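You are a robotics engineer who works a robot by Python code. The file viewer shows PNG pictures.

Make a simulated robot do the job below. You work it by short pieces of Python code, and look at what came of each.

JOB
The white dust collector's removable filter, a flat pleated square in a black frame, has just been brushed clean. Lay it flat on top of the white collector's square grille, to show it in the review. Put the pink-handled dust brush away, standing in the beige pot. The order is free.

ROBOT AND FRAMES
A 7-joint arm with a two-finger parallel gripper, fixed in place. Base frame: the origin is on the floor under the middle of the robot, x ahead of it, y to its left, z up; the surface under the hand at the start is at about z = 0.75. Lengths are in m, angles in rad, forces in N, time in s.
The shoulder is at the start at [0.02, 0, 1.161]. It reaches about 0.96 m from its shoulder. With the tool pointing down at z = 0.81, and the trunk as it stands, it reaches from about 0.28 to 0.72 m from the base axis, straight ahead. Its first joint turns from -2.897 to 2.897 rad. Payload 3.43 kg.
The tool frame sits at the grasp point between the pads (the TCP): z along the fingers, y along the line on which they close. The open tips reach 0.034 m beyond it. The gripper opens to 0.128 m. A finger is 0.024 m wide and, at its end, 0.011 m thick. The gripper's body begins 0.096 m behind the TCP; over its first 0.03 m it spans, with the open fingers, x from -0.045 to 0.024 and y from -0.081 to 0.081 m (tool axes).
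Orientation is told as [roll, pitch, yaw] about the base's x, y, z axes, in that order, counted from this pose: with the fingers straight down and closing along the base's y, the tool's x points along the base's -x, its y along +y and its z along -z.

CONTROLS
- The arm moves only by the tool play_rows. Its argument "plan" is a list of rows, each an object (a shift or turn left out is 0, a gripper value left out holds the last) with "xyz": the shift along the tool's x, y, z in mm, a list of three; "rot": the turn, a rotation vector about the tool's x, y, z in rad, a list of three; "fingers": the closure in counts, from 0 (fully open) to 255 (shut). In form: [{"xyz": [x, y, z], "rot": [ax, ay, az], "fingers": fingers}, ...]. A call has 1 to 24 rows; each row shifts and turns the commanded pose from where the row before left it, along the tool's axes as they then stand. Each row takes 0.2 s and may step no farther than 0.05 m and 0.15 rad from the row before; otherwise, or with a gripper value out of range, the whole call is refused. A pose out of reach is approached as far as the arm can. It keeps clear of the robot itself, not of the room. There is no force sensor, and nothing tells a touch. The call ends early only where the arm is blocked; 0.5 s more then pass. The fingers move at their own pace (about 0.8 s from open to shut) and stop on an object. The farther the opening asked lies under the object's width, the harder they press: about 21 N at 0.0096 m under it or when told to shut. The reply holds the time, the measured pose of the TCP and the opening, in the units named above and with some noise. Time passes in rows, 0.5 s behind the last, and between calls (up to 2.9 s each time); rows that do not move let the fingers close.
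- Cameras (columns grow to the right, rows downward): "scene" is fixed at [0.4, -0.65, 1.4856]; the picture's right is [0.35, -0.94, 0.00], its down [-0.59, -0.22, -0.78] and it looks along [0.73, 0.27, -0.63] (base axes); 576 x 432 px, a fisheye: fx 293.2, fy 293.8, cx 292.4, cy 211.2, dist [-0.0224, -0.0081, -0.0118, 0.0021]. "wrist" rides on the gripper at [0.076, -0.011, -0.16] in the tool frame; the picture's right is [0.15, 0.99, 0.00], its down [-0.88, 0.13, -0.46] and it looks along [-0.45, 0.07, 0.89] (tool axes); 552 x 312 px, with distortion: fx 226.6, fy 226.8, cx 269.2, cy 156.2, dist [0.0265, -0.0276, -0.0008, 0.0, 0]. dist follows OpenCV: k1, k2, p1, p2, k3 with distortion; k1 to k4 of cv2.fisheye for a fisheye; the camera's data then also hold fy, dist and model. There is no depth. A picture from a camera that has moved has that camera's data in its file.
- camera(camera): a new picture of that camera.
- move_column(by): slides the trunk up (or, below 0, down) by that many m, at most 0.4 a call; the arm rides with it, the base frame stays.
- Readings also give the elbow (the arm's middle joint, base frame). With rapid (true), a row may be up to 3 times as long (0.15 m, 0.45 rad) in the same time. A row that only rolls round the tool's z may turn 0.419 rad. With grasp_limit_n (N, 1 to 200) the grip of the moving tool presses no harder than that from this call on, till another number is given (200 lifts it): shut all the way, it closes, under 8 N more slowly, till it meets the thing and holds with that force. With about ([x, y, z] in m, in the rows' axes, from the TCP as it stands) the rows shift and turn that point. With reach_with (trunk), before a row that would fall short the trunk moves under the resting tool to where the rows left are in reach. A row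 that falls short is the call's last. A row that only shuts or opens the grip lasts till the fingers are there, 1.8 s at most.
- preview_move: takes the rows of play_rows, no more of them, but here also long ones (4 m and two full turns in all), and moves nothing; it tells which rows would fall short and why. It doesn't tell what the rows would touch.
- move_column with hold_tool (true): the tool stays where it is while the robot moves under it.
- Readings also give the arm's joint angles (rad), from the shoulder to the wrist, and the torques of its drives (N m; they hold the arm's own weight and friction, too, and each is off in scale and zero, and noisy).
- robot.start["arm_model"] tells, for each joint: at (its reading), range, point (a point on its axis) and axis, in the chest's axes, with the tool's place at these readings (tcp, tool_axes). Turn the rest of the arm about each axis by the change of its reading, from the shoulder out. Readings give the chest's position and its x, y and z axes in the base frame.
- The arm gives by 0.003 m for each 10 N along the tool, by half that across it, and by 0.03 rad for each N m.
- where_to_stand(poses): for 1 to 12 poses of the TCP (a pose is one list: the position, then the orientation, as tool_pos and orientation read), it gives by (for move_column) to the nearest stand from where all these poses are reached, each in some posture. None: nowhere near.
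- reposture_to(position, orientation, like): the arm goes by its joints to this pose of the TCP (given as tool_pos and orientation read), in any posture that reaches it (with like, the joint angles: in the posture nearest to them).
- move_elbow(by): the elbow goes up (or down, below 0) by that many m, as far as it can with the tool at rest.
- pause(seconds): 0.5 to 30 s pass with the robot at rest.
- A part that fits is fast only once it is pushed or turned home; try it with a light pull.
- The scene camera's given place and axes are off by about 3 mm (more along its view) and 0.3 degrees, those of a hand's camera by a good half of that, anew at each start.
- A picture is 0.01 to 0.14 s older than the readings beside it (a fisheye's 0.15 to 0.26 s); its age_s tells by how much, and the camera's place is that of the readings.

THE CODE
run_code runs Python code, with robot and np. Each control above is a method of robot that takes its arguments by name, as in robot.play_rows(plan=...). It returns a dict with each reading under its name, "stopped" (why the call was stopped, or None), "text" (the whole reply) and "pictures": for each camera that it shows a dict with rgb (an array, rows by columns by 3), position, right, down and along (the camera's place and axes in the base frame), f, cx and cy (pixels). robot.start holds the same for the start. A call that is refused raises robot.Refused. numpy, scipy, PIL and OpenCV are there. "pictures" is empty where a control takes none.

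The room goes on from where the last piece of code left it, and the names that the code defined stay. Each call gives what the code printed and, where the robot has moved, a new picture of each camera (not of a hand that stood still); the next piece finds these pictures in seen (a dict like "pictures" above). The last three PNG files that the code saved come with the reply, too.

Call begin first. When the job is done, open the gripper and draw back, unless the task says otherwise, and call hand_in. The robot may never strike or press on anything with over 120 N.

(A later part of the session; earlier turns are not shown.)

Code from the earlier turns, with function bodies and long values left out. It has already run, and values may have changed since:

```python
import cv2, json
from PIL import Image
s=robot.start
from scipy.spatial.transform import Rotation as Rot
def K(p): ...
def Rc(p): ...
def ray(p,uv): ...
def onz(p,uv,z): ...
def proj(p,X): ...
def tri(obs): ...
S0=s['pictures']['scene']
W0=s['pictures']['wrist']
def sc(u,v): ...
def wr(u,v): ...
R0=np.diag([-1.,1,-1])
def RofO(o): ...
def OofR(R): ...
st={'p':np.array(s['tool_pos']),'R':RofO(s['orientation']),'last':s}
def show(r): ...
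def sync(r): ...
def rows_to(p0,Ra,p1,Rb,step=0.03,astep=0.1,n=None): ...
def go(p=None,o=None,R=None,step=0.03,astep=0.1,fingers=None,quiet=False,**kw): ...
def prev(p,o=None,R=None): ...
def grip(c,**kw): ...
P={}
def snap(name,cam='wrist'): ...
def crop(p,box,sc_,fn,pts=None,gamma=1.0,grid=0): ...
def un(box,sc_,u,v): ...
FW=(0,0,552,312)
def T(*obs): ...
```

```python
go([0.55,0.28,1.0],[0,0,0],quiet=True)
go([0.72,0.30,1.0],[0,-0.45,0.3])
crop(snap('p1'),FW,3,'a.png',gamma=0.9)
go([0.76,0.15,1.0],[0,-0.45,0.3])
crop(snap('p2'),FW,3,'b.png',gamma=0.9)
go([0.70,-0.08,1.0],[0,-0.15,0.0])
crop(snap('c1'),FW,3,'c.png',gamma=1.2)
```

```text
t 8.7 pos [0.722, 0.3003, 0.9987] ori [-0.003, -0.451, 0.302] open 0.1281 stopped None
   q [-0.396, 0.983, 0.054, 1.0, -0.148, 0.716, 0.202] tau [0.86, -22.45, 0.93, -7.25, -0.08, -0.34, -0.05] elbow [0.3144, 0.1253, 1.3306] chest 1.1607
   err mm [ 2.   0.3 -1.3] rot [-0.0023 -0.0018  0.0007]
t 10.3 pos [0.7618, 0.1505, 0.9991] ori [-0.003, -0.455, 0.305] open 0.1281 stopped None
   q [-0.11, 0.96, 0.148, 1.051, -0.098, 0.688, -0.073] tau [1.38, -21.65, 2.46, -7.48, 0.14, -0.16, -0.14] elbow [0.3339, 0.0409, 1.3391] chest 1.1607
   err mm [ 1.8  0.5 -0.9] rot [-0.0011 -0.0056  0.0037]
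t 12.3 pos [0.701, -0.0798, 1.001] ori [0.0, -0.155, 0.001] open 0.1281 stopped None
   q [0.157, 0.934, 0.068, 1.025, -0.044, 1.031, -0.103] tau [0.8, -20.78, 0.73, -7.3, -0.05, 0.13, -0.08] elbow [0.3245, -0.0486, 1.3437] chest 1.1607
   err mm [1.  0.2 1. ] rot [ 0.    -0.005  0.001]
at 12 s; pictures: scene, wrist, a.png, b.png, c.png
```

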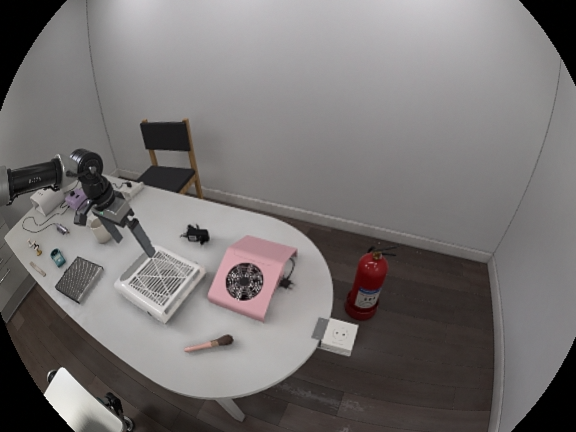

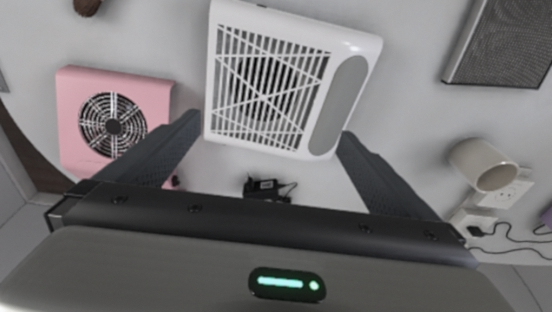

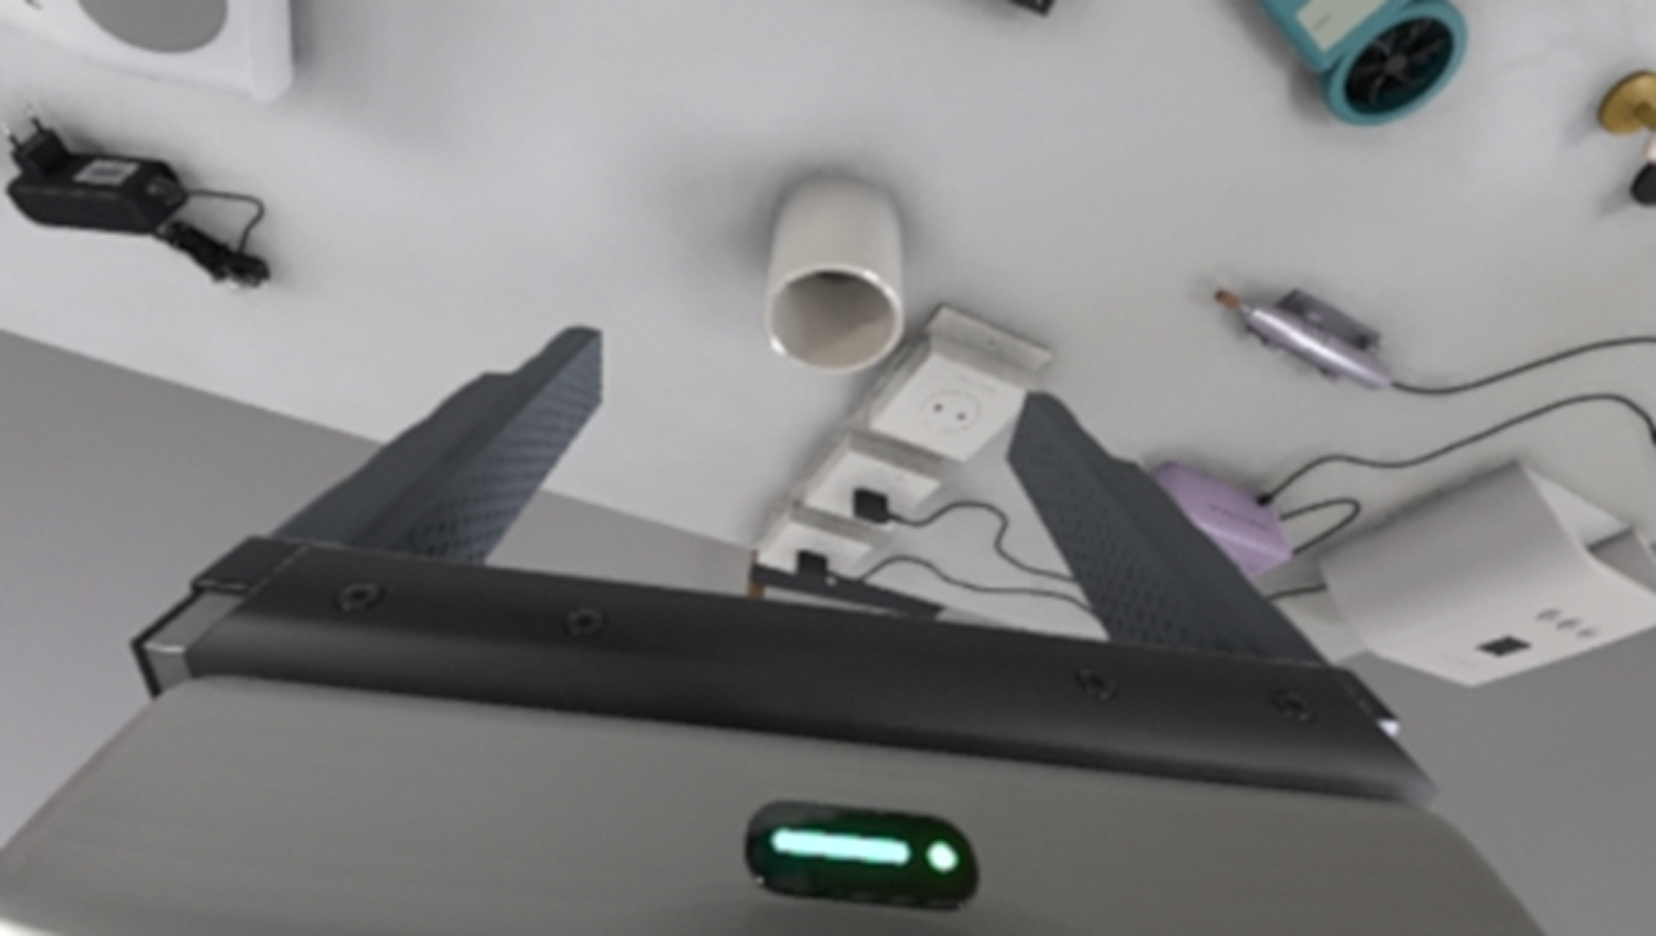

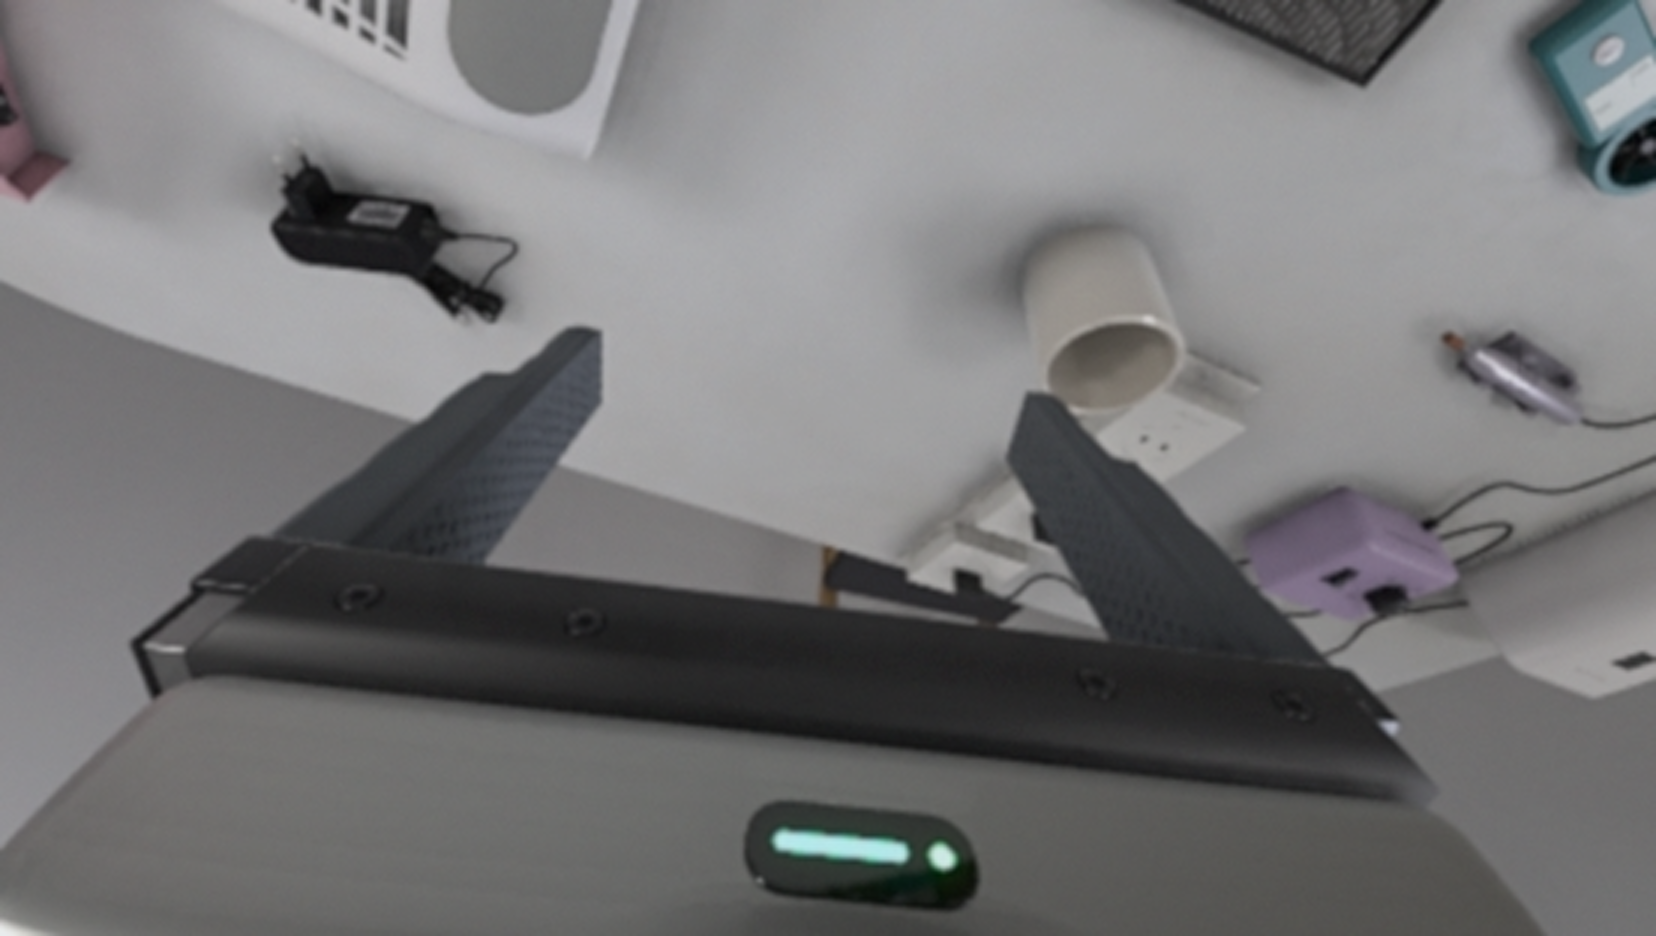

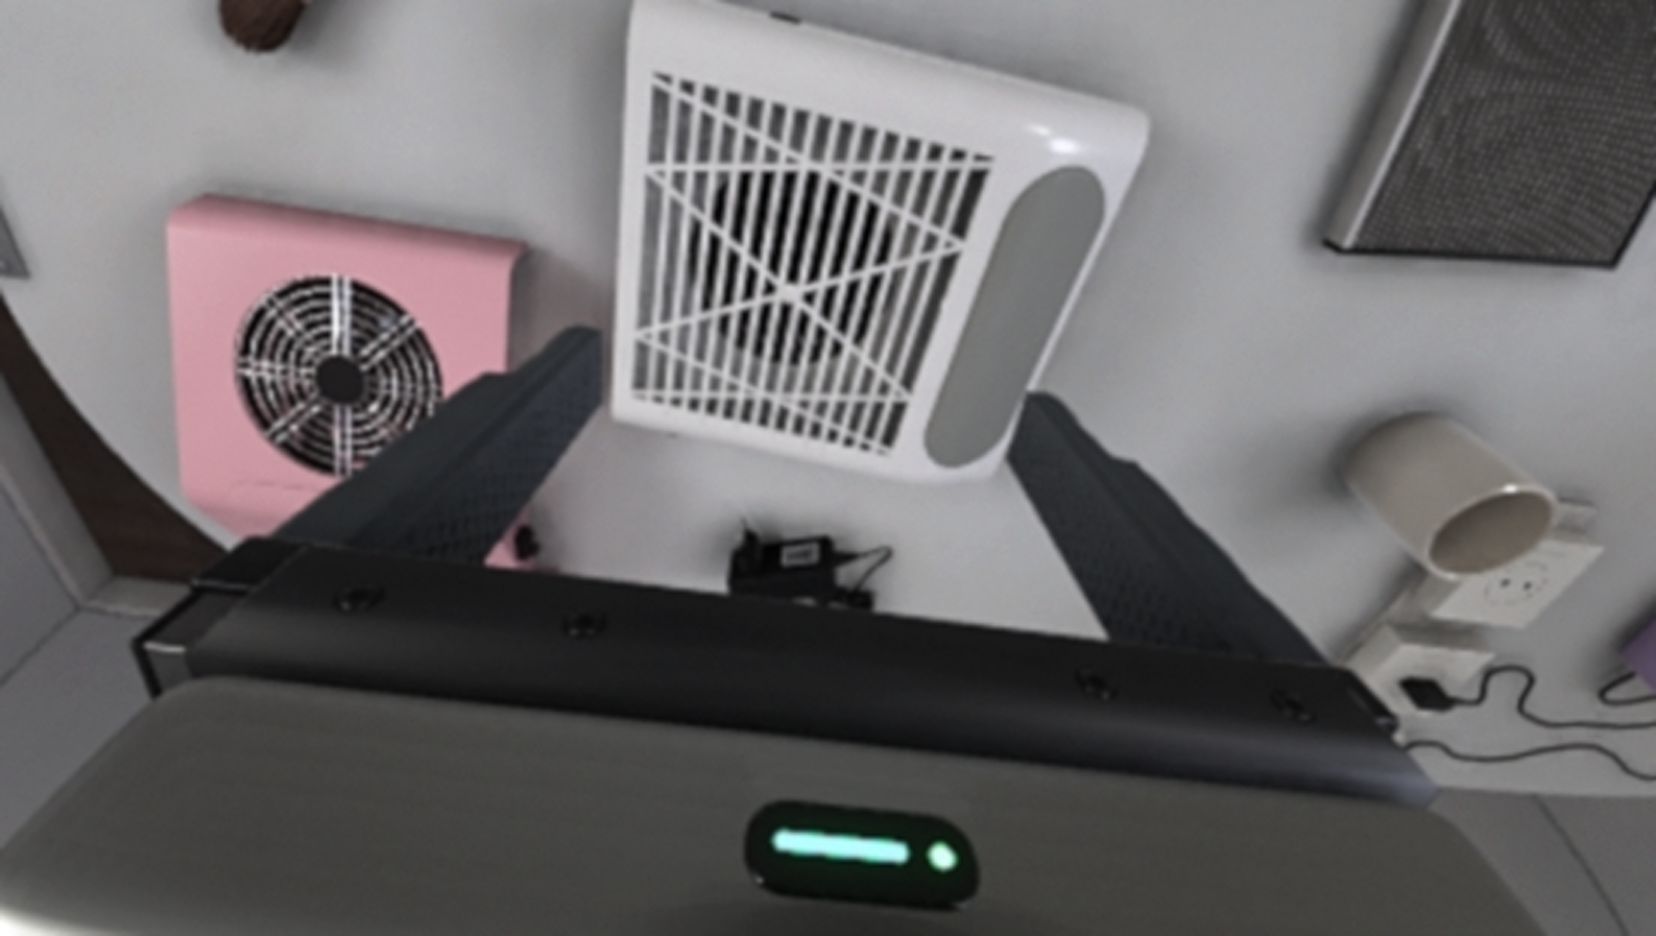

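```python
go([0.68,0.06,0.95],[0,-0.1,0.0])
crop(snap('c2'),FW,3,'a.png',gamma=1.2)
go([0.66,-0.24,0.95],[0,-0.1,0.0])
crop(snap('c3'),FW,3,'b.png',gamma=1.2)
go([0.60,-0.33,0.92],[0,0,-0.3])
crop(snap('b1'),FW,3,'c.png',gamma=1.0)
```

```text
t 13.8 pos [0.6809, 0.0602, 0.9486] ori [-0.003, -0.104, -0.001] open 0.1281 stopped None
   q [-0.073, 0.958, 0.045, 1.126, -0.063, 0.956, 0.129] tau [0.77, -21.32, 1.0, -6.42, -0.01, 0.0, -0.12] elbow [0.3319, 0.0252, 1.3396] chest 1.1607
   err mm [ 0.9  0.2 -1.4] rot [-0.003  -0.004  -0.0013]
t 16.5 pos [0.66, -0.2397, 0.9512] ori [0.001, -0.102, 0.002] open 0.1281 stopped None
   q [0.407, 1.035, 0.073, 0.972, -0.03, 1.042, -0.36] tau [1.26, -21.63, 1.47, -6.95, -0.07, 0.08, -0.09] elbow [0.3246, -0.1245, 1.3139] chest 1.1607
   err mm [0.  0.3 1.2] rot [ 0.001  -0.002   0.0021]
t 18.0 pos [0.6001, -0.3297, 0.9196] ori [-0.002, -0.001, -0.302] open 0.1281 stopped None
   q [0.511, 1.101, -0.009, 0.925, 0.007, 1.115, -0.218] tau [1.38, -22.74, 0.55, -6.91, 0.12, 0.15, -0.14] elbow [0.3158, -0.1649, 1.2916] chest 1.1607
   err mm [ 0.1  0.3 -0.4] rot [-0.0022 -0.0004 -0.002 ]
at 18 s; pictures: scene, wrist, a.png, b.png, c.png
```

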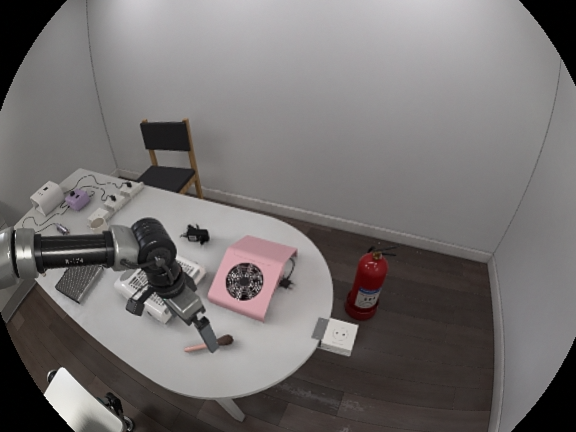

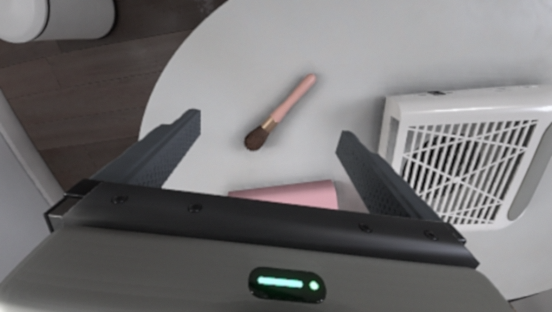

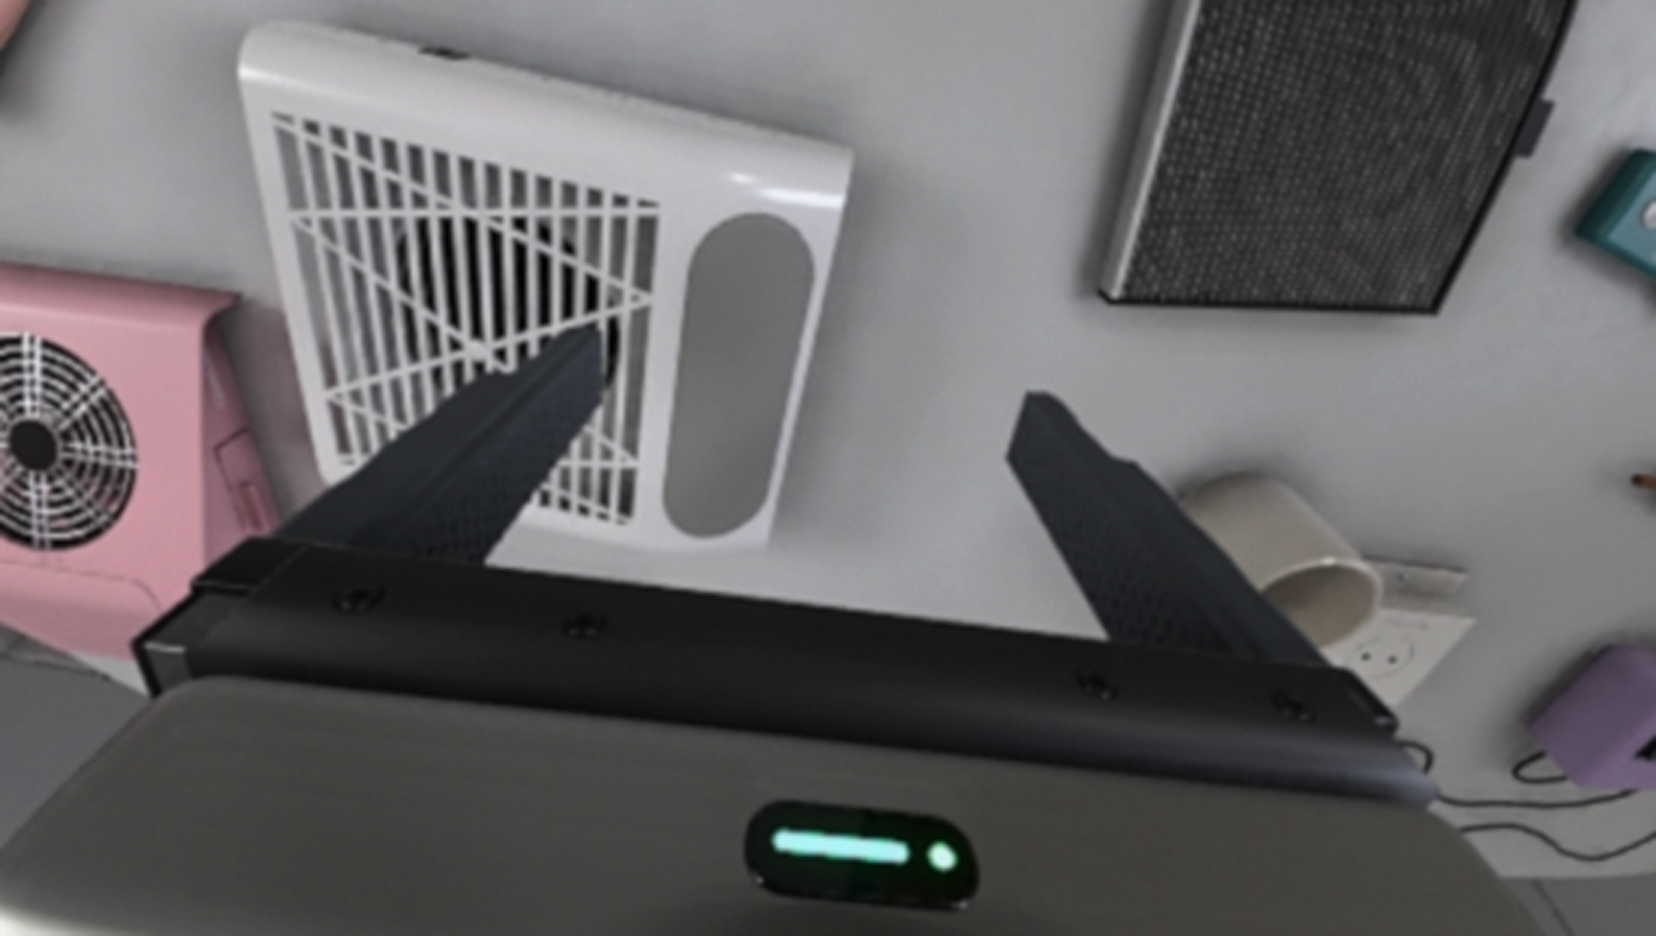

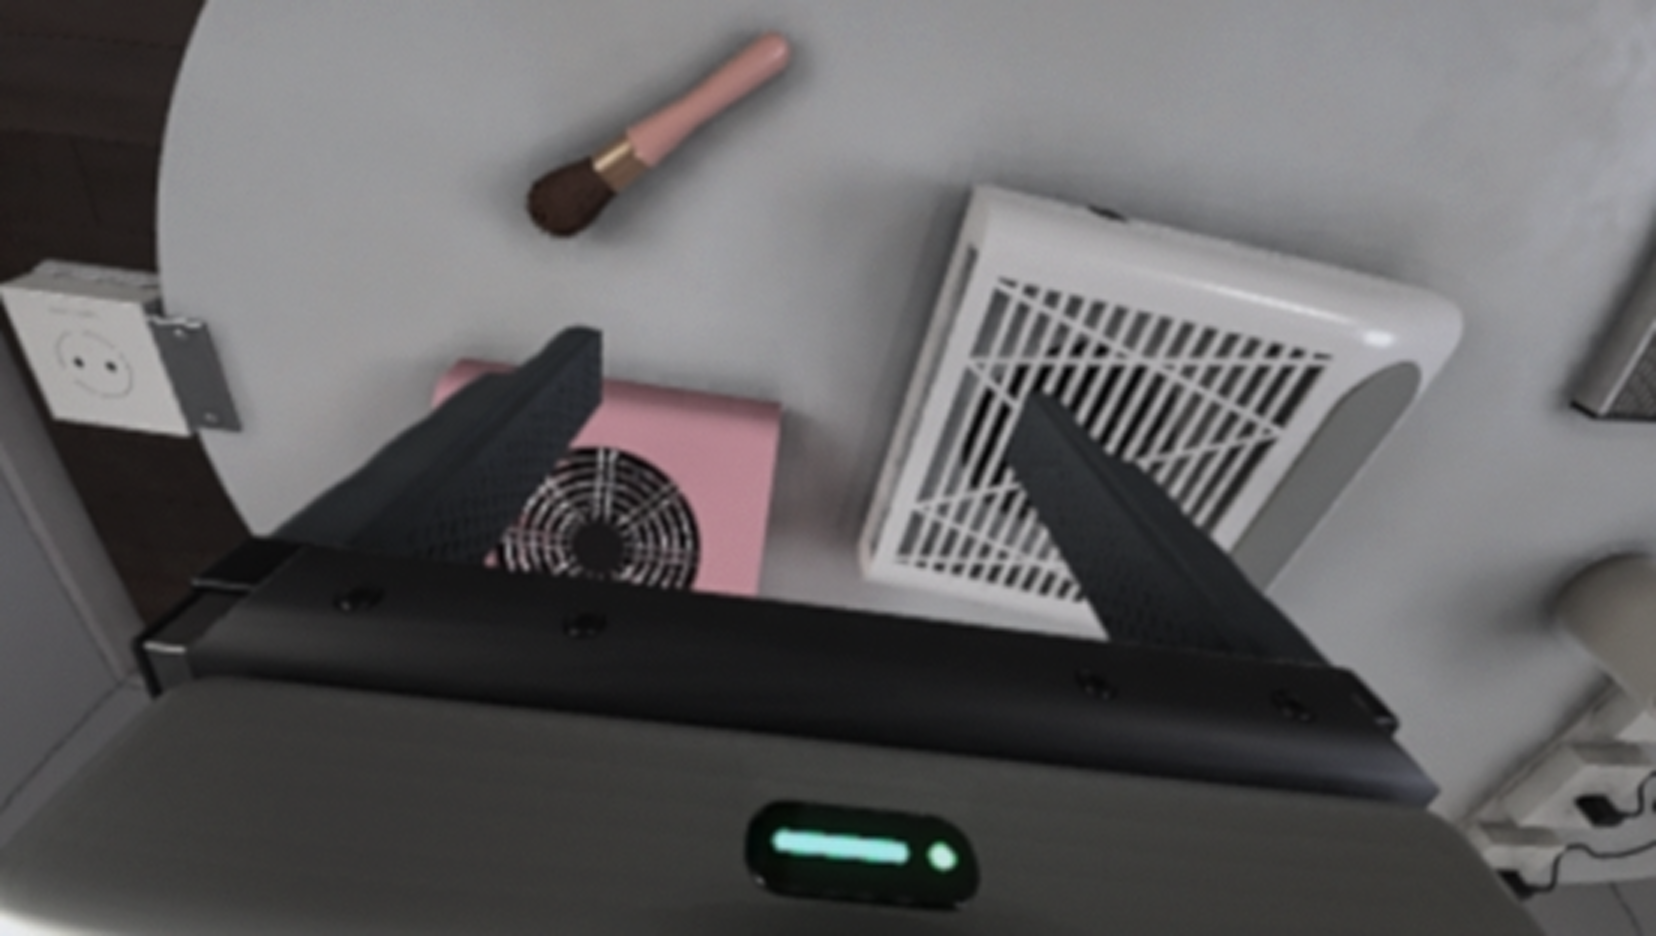

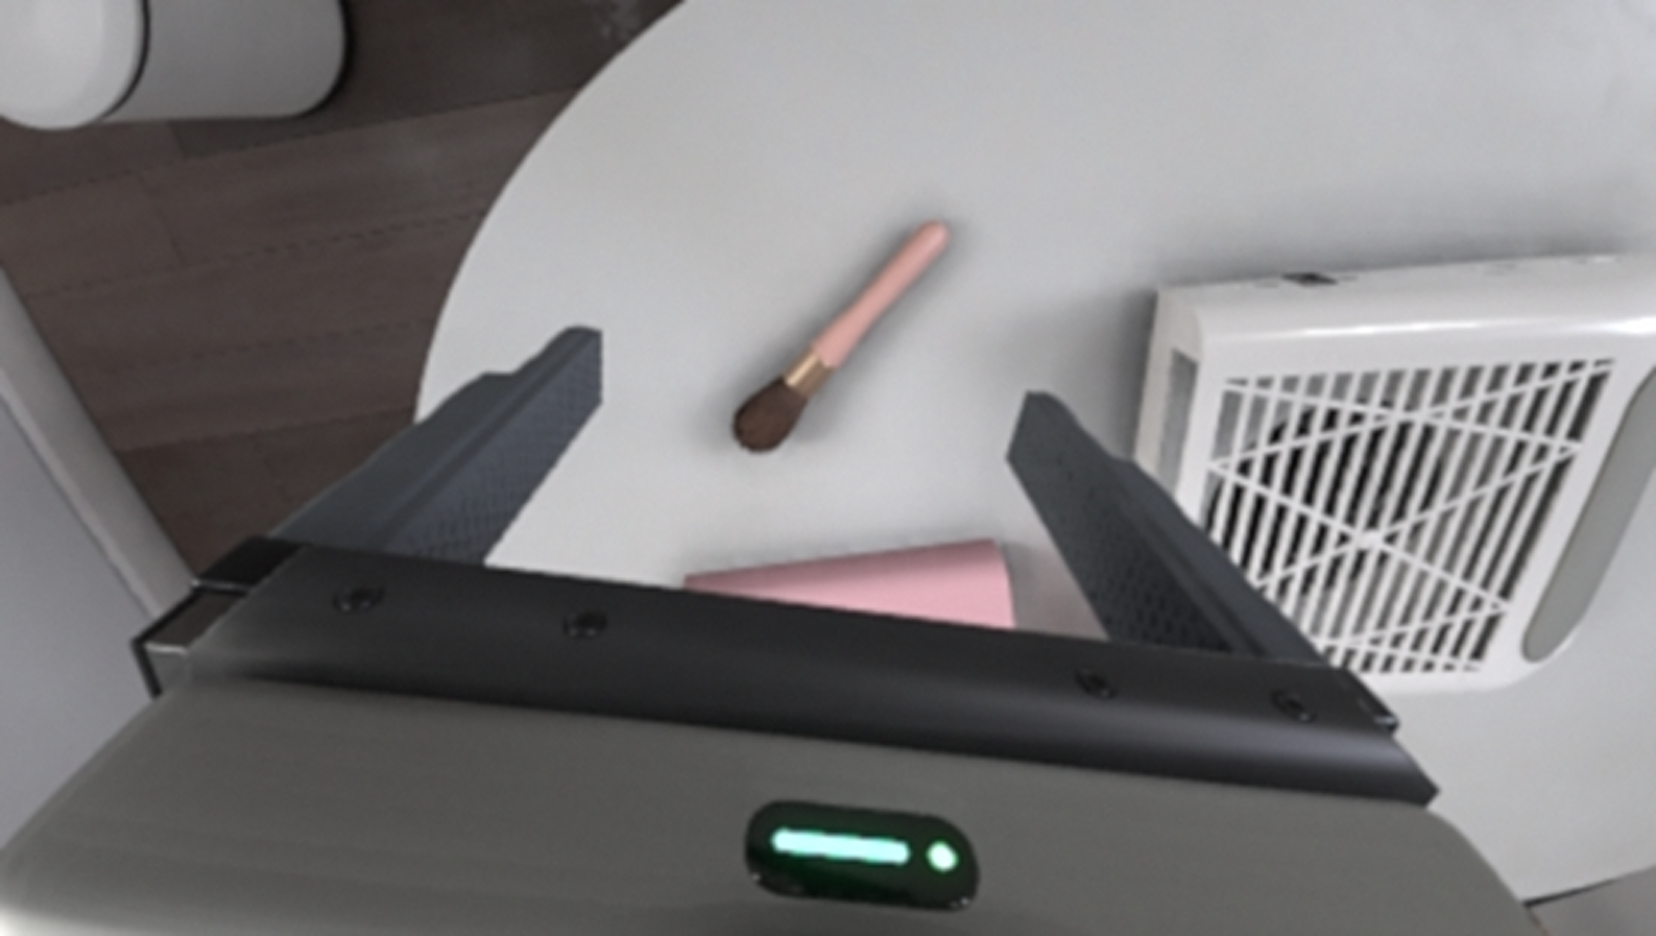

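```python
print('g near -y',T(('c1',655,72),('c2',272,112),('c3',1000,278),('b1',1226,379)))
print('g near +y',T(('c1',995,157),('c2',660,203),('c3',1336,356),('b1',1617,359)))
print('g far -y',T(('c1',632,397),('c3',893,562)))
print('g far +y',T(('c1',890,455),('c2',631,524),('b1',1482,671)))
print('g cross',T(('c1',790,294),('c2',480,352),('b1',1368,540)))
print('g cross2',T(('c1',802,165),('c2',470,213),('c3',1138,361),('b1',1408,416)))
print('g v',T(('c1',962,245),('c2',650,298),('c3',1280,433),('b1',1578,449)))
print('pad near',T(('c1',1075,166),('c2',760,212),('c3',1405,361)))
print('pad far',T(('c1',948,467),('c2',703,538),('p2',530,114),('b1',1535,661)))
print('pot rim',T(('p1',835,318),('p2',1113,366),('c1',1491,532)))
print(tri([(P['p1'],np.array(wr(835,318))),(P['p2'],np.array(wr(1113,366))),(S0,np.array(sc(389,293)))]))
print('handle end',T(('c3',785,40),('b1',944,224),('w0',137,331)))
print('ferrule start',T(('c3',640,150),('b1',823,358),('w0',42,410)))
print('ferrule end',T(('c3',604,177),('b1',795,387),('w0',22,424)))
print('tip',T(('c3',535,226),('b1',742,447)))
print('ferrule w',onz(P['c3'],[wr(592,160),wr(617,192),wr(626,132),wr(653,166),wr(690,95),wr(707,118),wr(755,44),wr(778,72),wr(540,178),wr(585,228)],0.758))
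print('pot rim w',onz(P['p1'],[wr(767,315),wr(903,320),wr(835,265),wr(835,371),wr(773,315),wr(896,320)],0.842))
print('pot base',onz(P['p1'],[wr(835,180)],0.744))
print('coll',onz(P['c2'],[wr(240,70),wr(848,195),wr(770,545),wr(322,475)],0.79))
```

```text
g near -y (array([ 0.6473, -0.159 ,  0.8057]), [array([ 0.2, -0.1]), array([-0.7,  1.2]), array([0.5, 0.5]), array([-0.6, -1.4])])
g near +y (array([ 0.6561, -0.0063,  0.8176]), [array([0.5, 0. ]), array([-1.1,  1.6]), array([0.4, 0.9]), array([-0.7, -2.4])])
g far -y (array([ 0.8132, -0.1708,  0.8039]), [array([ 0. , -0.1]), array([-0. ,  0.1])])
g far +y (array([ 0.8201, -0.0174,  0.8179]), [array([0.5, 0.2]), array([-1.2,  2. ]), array([-0.6, -2.5])])
g cross (array([ 0.7352, -0.0875,  0.8112]), [array([0.7, 0.3]), array([-1.1,  1.3]), array([-0.4, -1.6])])
g cross2 (array([ 0.6733, -0.0869,  0.811 ]), [array([3. , 0.2]), array([-3.2,  1. ]), array([1. , 0.5]), array([-3. , -1.4])])
g v (array([ 0.6962, -0.0099,  0.8168]), [array([0.4, 0.2]), array([-1.1,  1.9]), array([0.6, 0.5]), array([-0.8, -2.7])])
pad near (array([0.6551, 0.0332, 0.8074]), [array([ 0.7, -0.7]), array([-0.4,  1.1]), array([-0.3, -0.3])])
pad far (array([0.8327, 0.0246, 0.8039]), [array([1.4, 0.5]), array([2.3, 1.3]), array([-5.2, -0.4]), array([-1.8, -3. ])])
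pot rim (array([0.8092, 0.3446, 0.8291]), [array([0. , 0.1]), array([-0.1, -0.1]), array([0.1, 0. ])])
(array([0.8087, 0.3435, 0.8326]), [array([-0.6,  1.1]), array([0.1, 1. ]), array([-0.1,  0.8])])
handle end (array([ 0.576 , -0.2635,  0.7497]), [array([1.7, 1. ]), array([-1.7, -1.3]), array([-0.3,  0.7])])
ferrule start (array([ 0.627 , -0.3245,  0.7643]), [array([0.1, 0.7]), array([ 0. , -0.2]), array([-0.2, -0.3])])
ferrule end (array([ 0.6394, -0.3405,  0.7651]), [array([ 0.2, -0.4]), array([-0.2,  0. ]), array([0.1, 0.3])])
tip (array([ 0.6648, -0.3713,  0.7711]), [array([ 0.2, -0.3]), array([-0.2,  0.3])])
ferrule w [[ 0.6348 -0.348   0.758 ]
 [ 0.6472 -0.3366  0.758 ]
 [ 0.6207 -0.3324  0.758 ]
 [ 0.6331 -0.3199  0.758 ]
 [ 0.6016 -0.3044  0.758 ]
 [ 0.6095 -0.2963  0.758 ]
 [ 0.5784 -0.2779  0.758 ]
 [ 0.5871 -0.2669  0.758 ]
 [ 0.6464 -0.3725  0.758 ]
 [ 0.6662 -0.3523  0.758 ]]
pot rim w [[0.8135 0.3091 0.842 ]
 [0.7843 0.3704 0.842 ]
 [0.7713 0.326  0.842 ]
 [0.8317 0.3565 0.842 ]
 [0.812  0.3118 0.842 ]
 [0.7859 0.3674 0.842 ]]
pot base [[0.7861 0.3288 0.744 ]]
coll [[ 0.6349 -0.1783  0.79  ]
 [ 0.6452  0.069   0.79  ]
 [ 0.8408  0.0583  0.79  ]
 [ 0.8317 -0.1903  0.79  ]]
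at 18 s; pictures: none, as the robot has not moved
```

```python
from scipy.optimize import least_squares
OBS={
'A':[('f1',651,112),('f2',191,75)],
'B':[('f1',1016,120),('f2',645,84),('f3',986,371)],
'Bbot':[('f2',658,84),('f3',978,361)],
'C':[('f1',966,462),('f2',674,504),('c2',1438,315),('c1',1615,267),('p2',1366,87),('p1',1049,15)],
'D':[('f1',675,457),('w0',893,586),('c2',1110,304),('c1',1340,253),('c3',1593,420)],
'Dbot':[('c2',1098,292),('c1',1322,243),('c3',1572,406)],
'tab1':[('f1',1008,288),('f2',690,295),('f3',981,537),('c2',1555,102)],
'tab2':[('f1',1002,332),('f2',693,349),('f3',975,579),('c2',1532,156)],
'anemo':[('f1',1146,373),('f2',871,399),('w0',1288,526),('p2',1607,50)],
'fan':[('f1',1267,410),('p1',1396,64),('w0',1385,555)],
'g1':[('c1',655,72),('c2',272,112),('c3',1000,278),('b1',1226,379)],
'g2':[('c1',995,157),('c2',660,203),('c3',1336,356),('b1',1617,359),('f1',186,393)],
'g3':[('c1',632,397),('c3',893,562)],
'g4':[('c1',890,455),('c2',631,524),('b1',1482,671),('p2',405,57)],
'gx':[('c1',790,294),('c2',480,352),('b1',1368,540),('f1',78,506)],
'gv':[('c1',962,245),('c2',650,298),('c3',1280,433),('b1',1578,449),('f1',200,467)],
'gv2':[('c1',645,173),('c2',292,217),('c3',970,360),('b1',1211,466)],
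'gv3':[('c1',636,333),('c2',326,397),('c3',914,505)],
'pink':[('c1',340,380),('c2',33,445),('c3',602,547),('w0',71,697)],
'pot':[('p1',835,318),('p2',1113,366),('c1',1491,532)],
'hend':[('c3',785,40),('b1',944,224),('w0',137,331)],
'fs':[('c3',640,150),('b1',823,358),('w0',42,410)],
'fe':[('c3',604,177),('b1',795,387),('w0',22,424)],
'sock1':[('p1',938,408),('p2',1143,439),('c1',1505,583),('c2',1365,656)],
'sock2':[('p1',962,416),('p2',1163,447),('c1',1527,585),('c2',1392,659)],
}
def adj(p,w,t):
    q=dict(p);R=Rc(p);q['position']=np.array(p['position'])+R@t
    R2=R@Rot.from_rotvec(w).as_matrix();q['right'],q['down'],q['along']=R2.T;return q
names=sorted({o[0] for v in OBS.values() for o in v});keys=list(OBS)
X0=np.array([T(*OBS[k])[0] for k in keys])
def res(x,ret=False):
    he=x[:6];pp=x[6:6+6*len(names)].reshape(-1,6);X=x[6+6*len(names):].reshape(-1,3)
    r=[he[:3]/0.004,he[3:]/0.002,(pp[:,:3]/0.002).ravel(),(pp[:,3:]/0.0008).ravel()]
    out={}
    for j,n in enumerate(names):
        c=adj(P[n],he[:3]+pp[j,:3],he[3:]+pp[j,3:])
        idx=[(i,o) for i,k in enumerate(keys) for o in OBS[k] if o[0]==n]
        e=proj(c,X[[i for i,_ in idx]])-np.array([wr(o[1],o[2]) for _,o in idx])
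        r.append(e.ravel()/0.5);out[n]=e
    return out if ret else np.concatenate(r)
x0=np.r_[np.zeros(6+6*len(names)),X0.ravel()]
sol=least_squares(res,x0,loss='soft_l1',f_scale=2,x_scale=0.003,max_nfev=20)
HE=sol.x[:6];print('he',HE)
for n,pp in zip(names,sol.x[6:6+6*len(names)].reshape(-1,6)):print(n,pp,np.abs(res(sol.x,True)[n]).max())
XX=dict(zip(keys,sol.x[6+6*len(names):].reshape(-1,3)))
for k in keys:print(k,XX[k])
```

```text
he [ 0.0012 -0.0043 -0.0034  0.0018  0.0027 -0.0024]
b1 [ 0.0009 -0.0005 -0.0066 -0.0003 -0.0004  0.0002] 0.9886935201396341
c1 [ 0.0007  0.0001  0.0009  0.0003 -0.0001  0.0002] 0.9847380667584034
c2 [-0.0025 -0.0029  0.0015 -0.0007  0.0004 -0.    ] 0.8459039419379337
c3 [-0.001  -0.      0.0002  0.0002  0.0005 -0.0001] 1.0155333023078583
f1 [ 0.0006 -0.0009  0.0008  0.0001 -0.0005 -0.    ] 0.6034450748579445
f2 [-0.0006  0.001  -0.0004  0.0005  0.0003 -0.0003] 0.8024597638858211
f3 [-0.0011  0.0012 -0.      0.0006  0.0008  0.0001] 0.7923443416994331
p1 [ 0.0021  0.0011  0.0003  0.     -0.0003 -0.0009] 0.8333405297756826
p2 [ 0.0009 -0.     -0.0007 -0.0002 -0.0004 -0.0003] 0.3759509138784374
w0 [ 0.0002 -0.0005  0.0001 -0.0003  0.0001  0.0008] 0.9844349373166779
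A [0.513  0.188  0.7608]
B [0.4922 0.3522 0.7624]
Bbot [0.4922 0.353  0.7467]
C [0.6637 0.373  0.764 ]
D [0.6844 0.2095 0.7637]
Dbot [0.6834 0.2071 0.7502]
tab1 [0.5657 0.3715 0.76  ]
tab2 [0.5882 0.3746 0.76  ]
anemo [0.5974 0.4535 0.7639]
fan [0.6088 0.5259 0.7638]
g1 [ 0.6475 -0.1594  0.8094]
g2 [ 0.6566 -0.0063  0.8194]
g3 [ 0.8132 -0.1703  0.8083]
g4 [ 0.8202 -0.0172  0.8201]
gx [ 0.7352 -0.0877  0.8135]
gv [ 0.6965 -0.01    0.819 ]
gv2 [ 0.6877 -0.1617  0.8101]
gv3 [ 0.773  -0.1678  0.8087]
pink [ 0.8269 -0.3338  0.8111]
pot [0.8092 0.3452 0.8296]
hend [ 0.5767 -0.2641  0.754 ]
fs [ 0.6275 -0.3246  0.7689]
fe [ 0.6401 -0.3403  0.7703]
sock1 [0.8874 0.464  0.7757]
sock2 [0.8877 0.4845 0.7746]
at 18 s; pictures: none, as the robot has not moved
```

```python
def snap(name,cam='wrist'):
    r=robot.camera(camera=cam);p=r['pictures'][cam]
    if cam=='wrist': p=adj(p,HE[:3],HE[3:])
    P[name]=p;return p
for n,pp in zip(names,sol.x[6:6+6*len(names)].reshape(-1,6)):
    P[n]=adj(P[n],HE[:3]+pp[:3],HE[3:]+pp[3:])
ex=(XX['C']-XX['B']+XX['D']-XX['A']);ex[2]=0;ex/=np.linalg.norm(ex)
ey=(XX['B']-XX['A']+XX['C']-XX['D']);ey[2]=0;ey/=np.linalg.norm(ey)
print(ex,ey,np.degrees(np.arctan2(ex[1],ex[0])),np.degrees(np.arctan2(-ey[0],ey[1])))
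fy=(np.arctan2(ex[1],ex[0])+np.arctan2(-ey[0],ey[1]))/2
ex=np.array([np.cos(fy),np.sin(fy),0]);ey=np.array([-np.sin(fy),np.cos(fy),0])
wall=(XX['B']+XX['C'])/2;tabm=(XX['tab1']+XX['tab2'])/2
print(wall,tabm,(tabm-wall)@ex,(tabm-wall)@ey)
go([0.56,-0.05,0.97],[0,0,-0.3],quiet=True,step=0.04)
g=wall+ey*0.016
go([g[0],g[1],0.90],[0,0,fy-np.pi/2],fingers=165,step=0.04)
go([g[0],g[1],0.82])
crop(snap('t1'),(170,40,380,210),7,'a.png',gamma=0.7)
```

```text
[0.9925 0.1223 0.    ] [-0.1255  0.9921  0.    ] 7.023282704765162 7.207957226066703
[0.578  0.3626 0.7632] [0.5769 0.373  0.76  ] 0.00025468873115311194 0.010458926635444567
t 23.2 pos [0.5757, 0.3799, 0.8998] ori [-0.004, -0.002, -1.444] open 0.0452 stopped None
   q [-0.695, 1.168, -0.23, 0.871, 0.236, 1.126, 1.944] tau [1.31, -22.99, -0.94, -7.06, -0.01, 0.24, -0.1] elbow [0.2902, 0.2169, 1.2712] chest 1.161
   err mm [-0.2868  1.3835 -0.2   ] rot [-0.0025  0.0037  0.0026]
t 24.4 pos [0.5757, 0.3798, 0.8191] ori [-0.002, -0.002, -1.444] open 0.0452 stopped None
   q [-0.686, 1.312, -0.218, 0.815, 0.246, 1.033, 1.944] tau [1.22, -23.26, -0.21, -6.21, 0.12, 0.11, -0.13] elbow [0.3013, 0.2226, 1.2186] chest 1.161
   err mm [-0.2868  1.2835 -0.9   ] rot [-0.0022  0.0017  0.0026]
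at 24 s; pictures: scene, wrist, a.png
```

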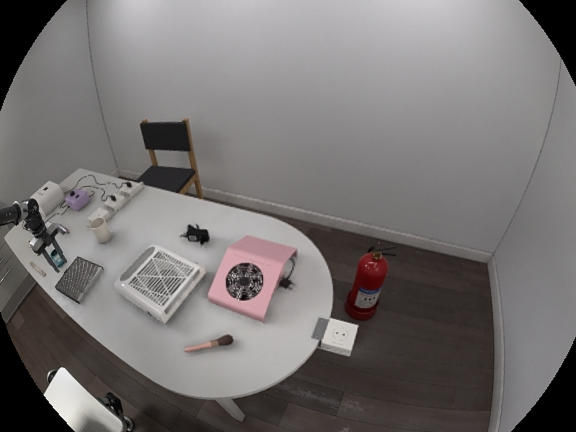

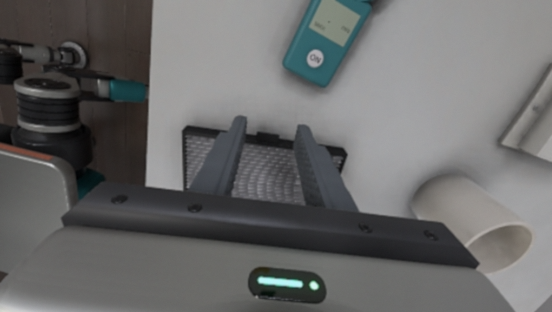

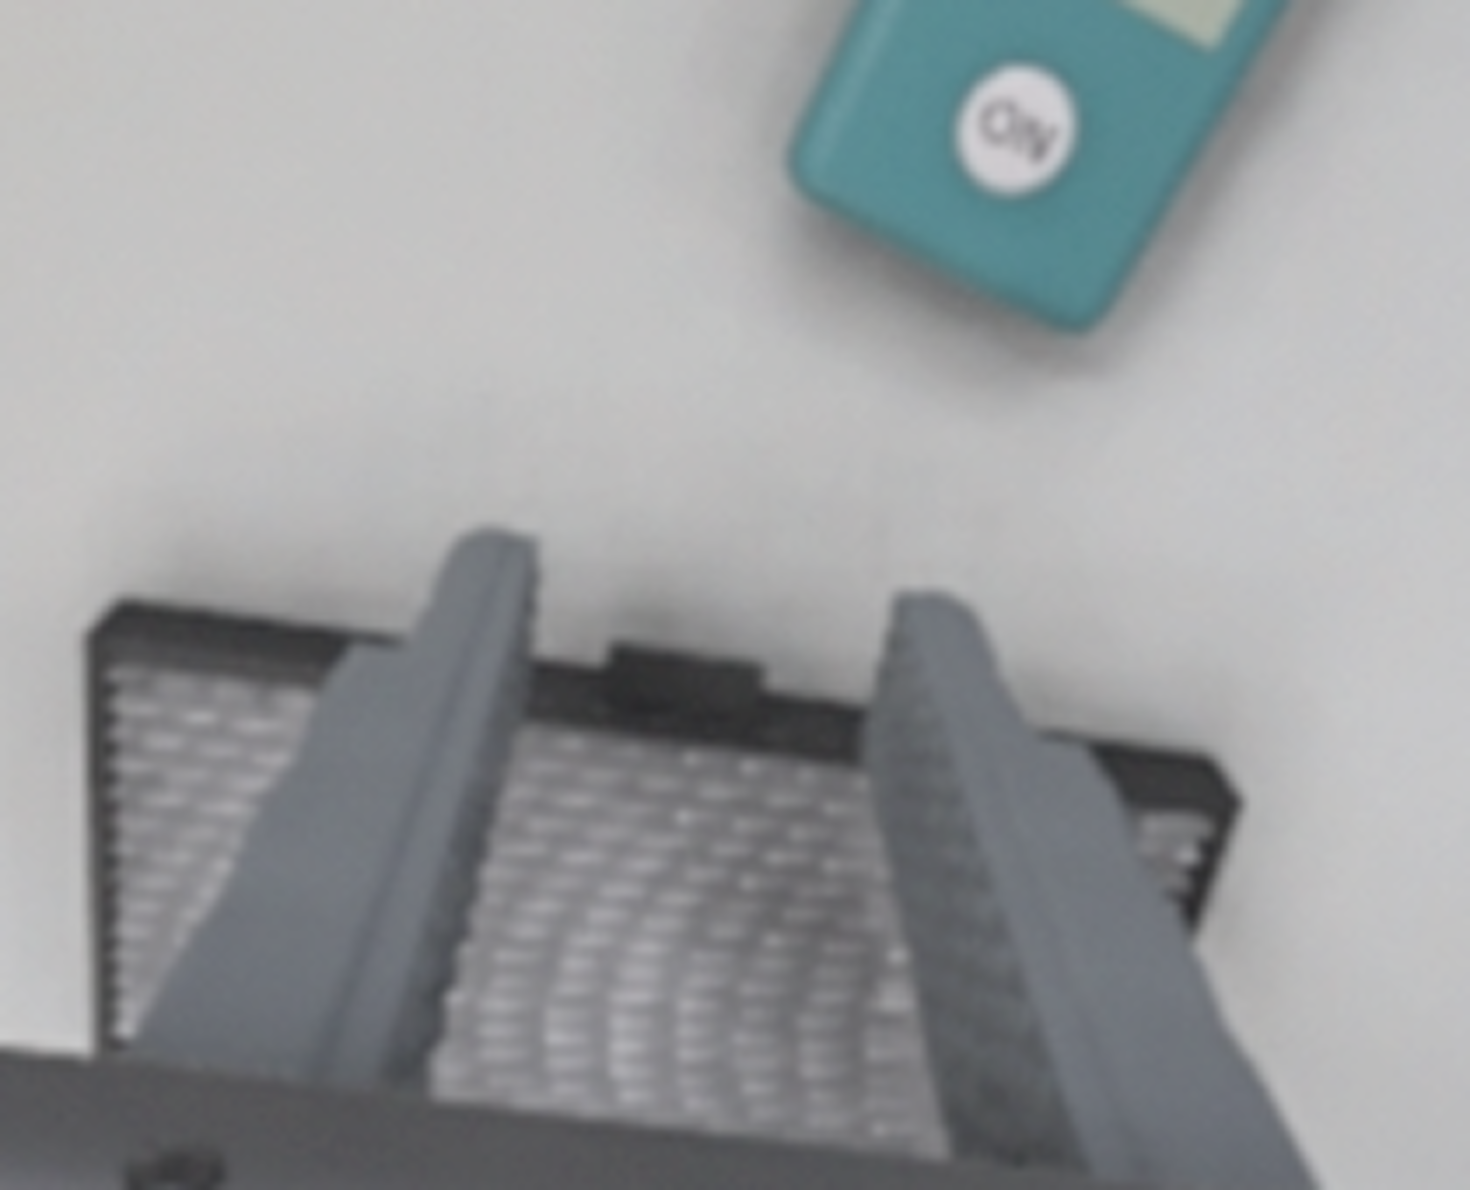

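```python
bx=(170,40,380,210)
def O(n,u,v): return (P[n],np.array(wr(u,v)))
t1=P['t1']
print('tab1',tri([O(*o) for o in OBS['tab1']]+[(t1,un(bx,7,611,643))]))
print('tab2',tri([O(*o) for o in OBS['tab2']]+[(t1,un(bx,7,766,663))]))
print('B',tri([O(*o) for o in OBS['B']]+[(t1,un(bx,7,84,636))]))
print('Bbot',tri([O(*o) for o in OBS['Bbot']]+[(t1,un(bx,7,120,597))]))
print('C',tri([O(*o) for o in OBS['C']]+[(t1,un(bx,7,1244,798))]))
print(onz(t1,[un(bx,7,120,597),un(bx,7,1214,757)],0.747))
print(onz(t1,[un(bx,7,84,636),un(bx,7,1244,798)],0.763))
print(onz(t1,[un(bx,7,611,643),un(bx,7,766,663)],0.760))
r=st['last'];Rt=RofO(r['orientation']);pt=np.array(r['tool_pos'])
tips=[pt+Rt@np.array([a,b,0.034]) for a in(0.012,-0.012) for b in(-0.0226,0.0226)]
print((proj(t1,tips)-bx[:2]+.5)*7-.5)
```

```text
tab1 (array([0.5658, 0.3707, 0.761 ]), [array([0.1, 0.1]), array([-1.3,  0.3]), array([-0.1,  0.3]), array([-0.1,  0.2]), array([-0.9, -1.7])])
tab2 (array([0.5884, 0.3739, 0.761 ]), [array([0.1, 0.3]), array([-0.9,  0.4]), array([-0.2,  0.5]), array([-0.1,  0. ]), array([-1.2, -1.7])])
B (array([0.4923, 0.3516, 0.7642]), [array([-0.5, -0. ]), array([-0.4, -0.8]), array([-0.4,  1.3]), array([-0.6, -1.4])])
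Bbot (array([0.4924, 0.3523, 0.7486]), [array([-1.1,  0.1]), array([-0.2,  0.5]), array([-0.6, -1.5])])
C (array([0.6638, 0.3728, 0.7645]), [array([-0.3,  0.5]), array([0.6, 0.7]), array([ 0.3, -0.3]), array([0.4, 0.4]), array([-0.2, -0.2]), array([-0.7, -0.3]), array([-1.9, -0.7])])
[[0.4927 0.35   0.747 ]
 [0.667  0.3715 0.747 ]]
[[0.4927 0.3496 0.763 ]
 [0.6668 0.372  0.763 ]]
[[0.5672 0.3687 0.76  ]
 [0.5903 0.372  0.76  ]]
[[522.297  540.3415]
 [869.2352 591.0897]
 [504.6915 711.4384]
 [834.363  757.2305]]
at 24 s; pictures: none, as the robot has not moved
```

```python
go([g[0],g[1],0.787],step=0.012)
crop(snap('t2'),(170,40,380,210),7,'a.png',gamma=0.6)
crop(snap('s2','scene'),(30,230,120,310),12,'b.png',gamma=0.7)
```

```text
t 25.5 pos [0.5768, 0.3802, 0.7874] ori [0.0, -0.001, -1.44] open 0.0452 stopped None
   q [-0.679, 1.381, -0.215, 0.771, 0.25, 1.007, 1.946] tau [1.39, -23.04, -0.18, -6.54, 0.08, 0.14, -0.14] elbow [0.303, 0.2209, 1.1937] chest 1.161
   err mm [0.8132 1.6835 0.4   ] rot [-0.001  -0.0001  0.0066]
at 25 s; pictures: scene, wrist, a.png, b.png
```

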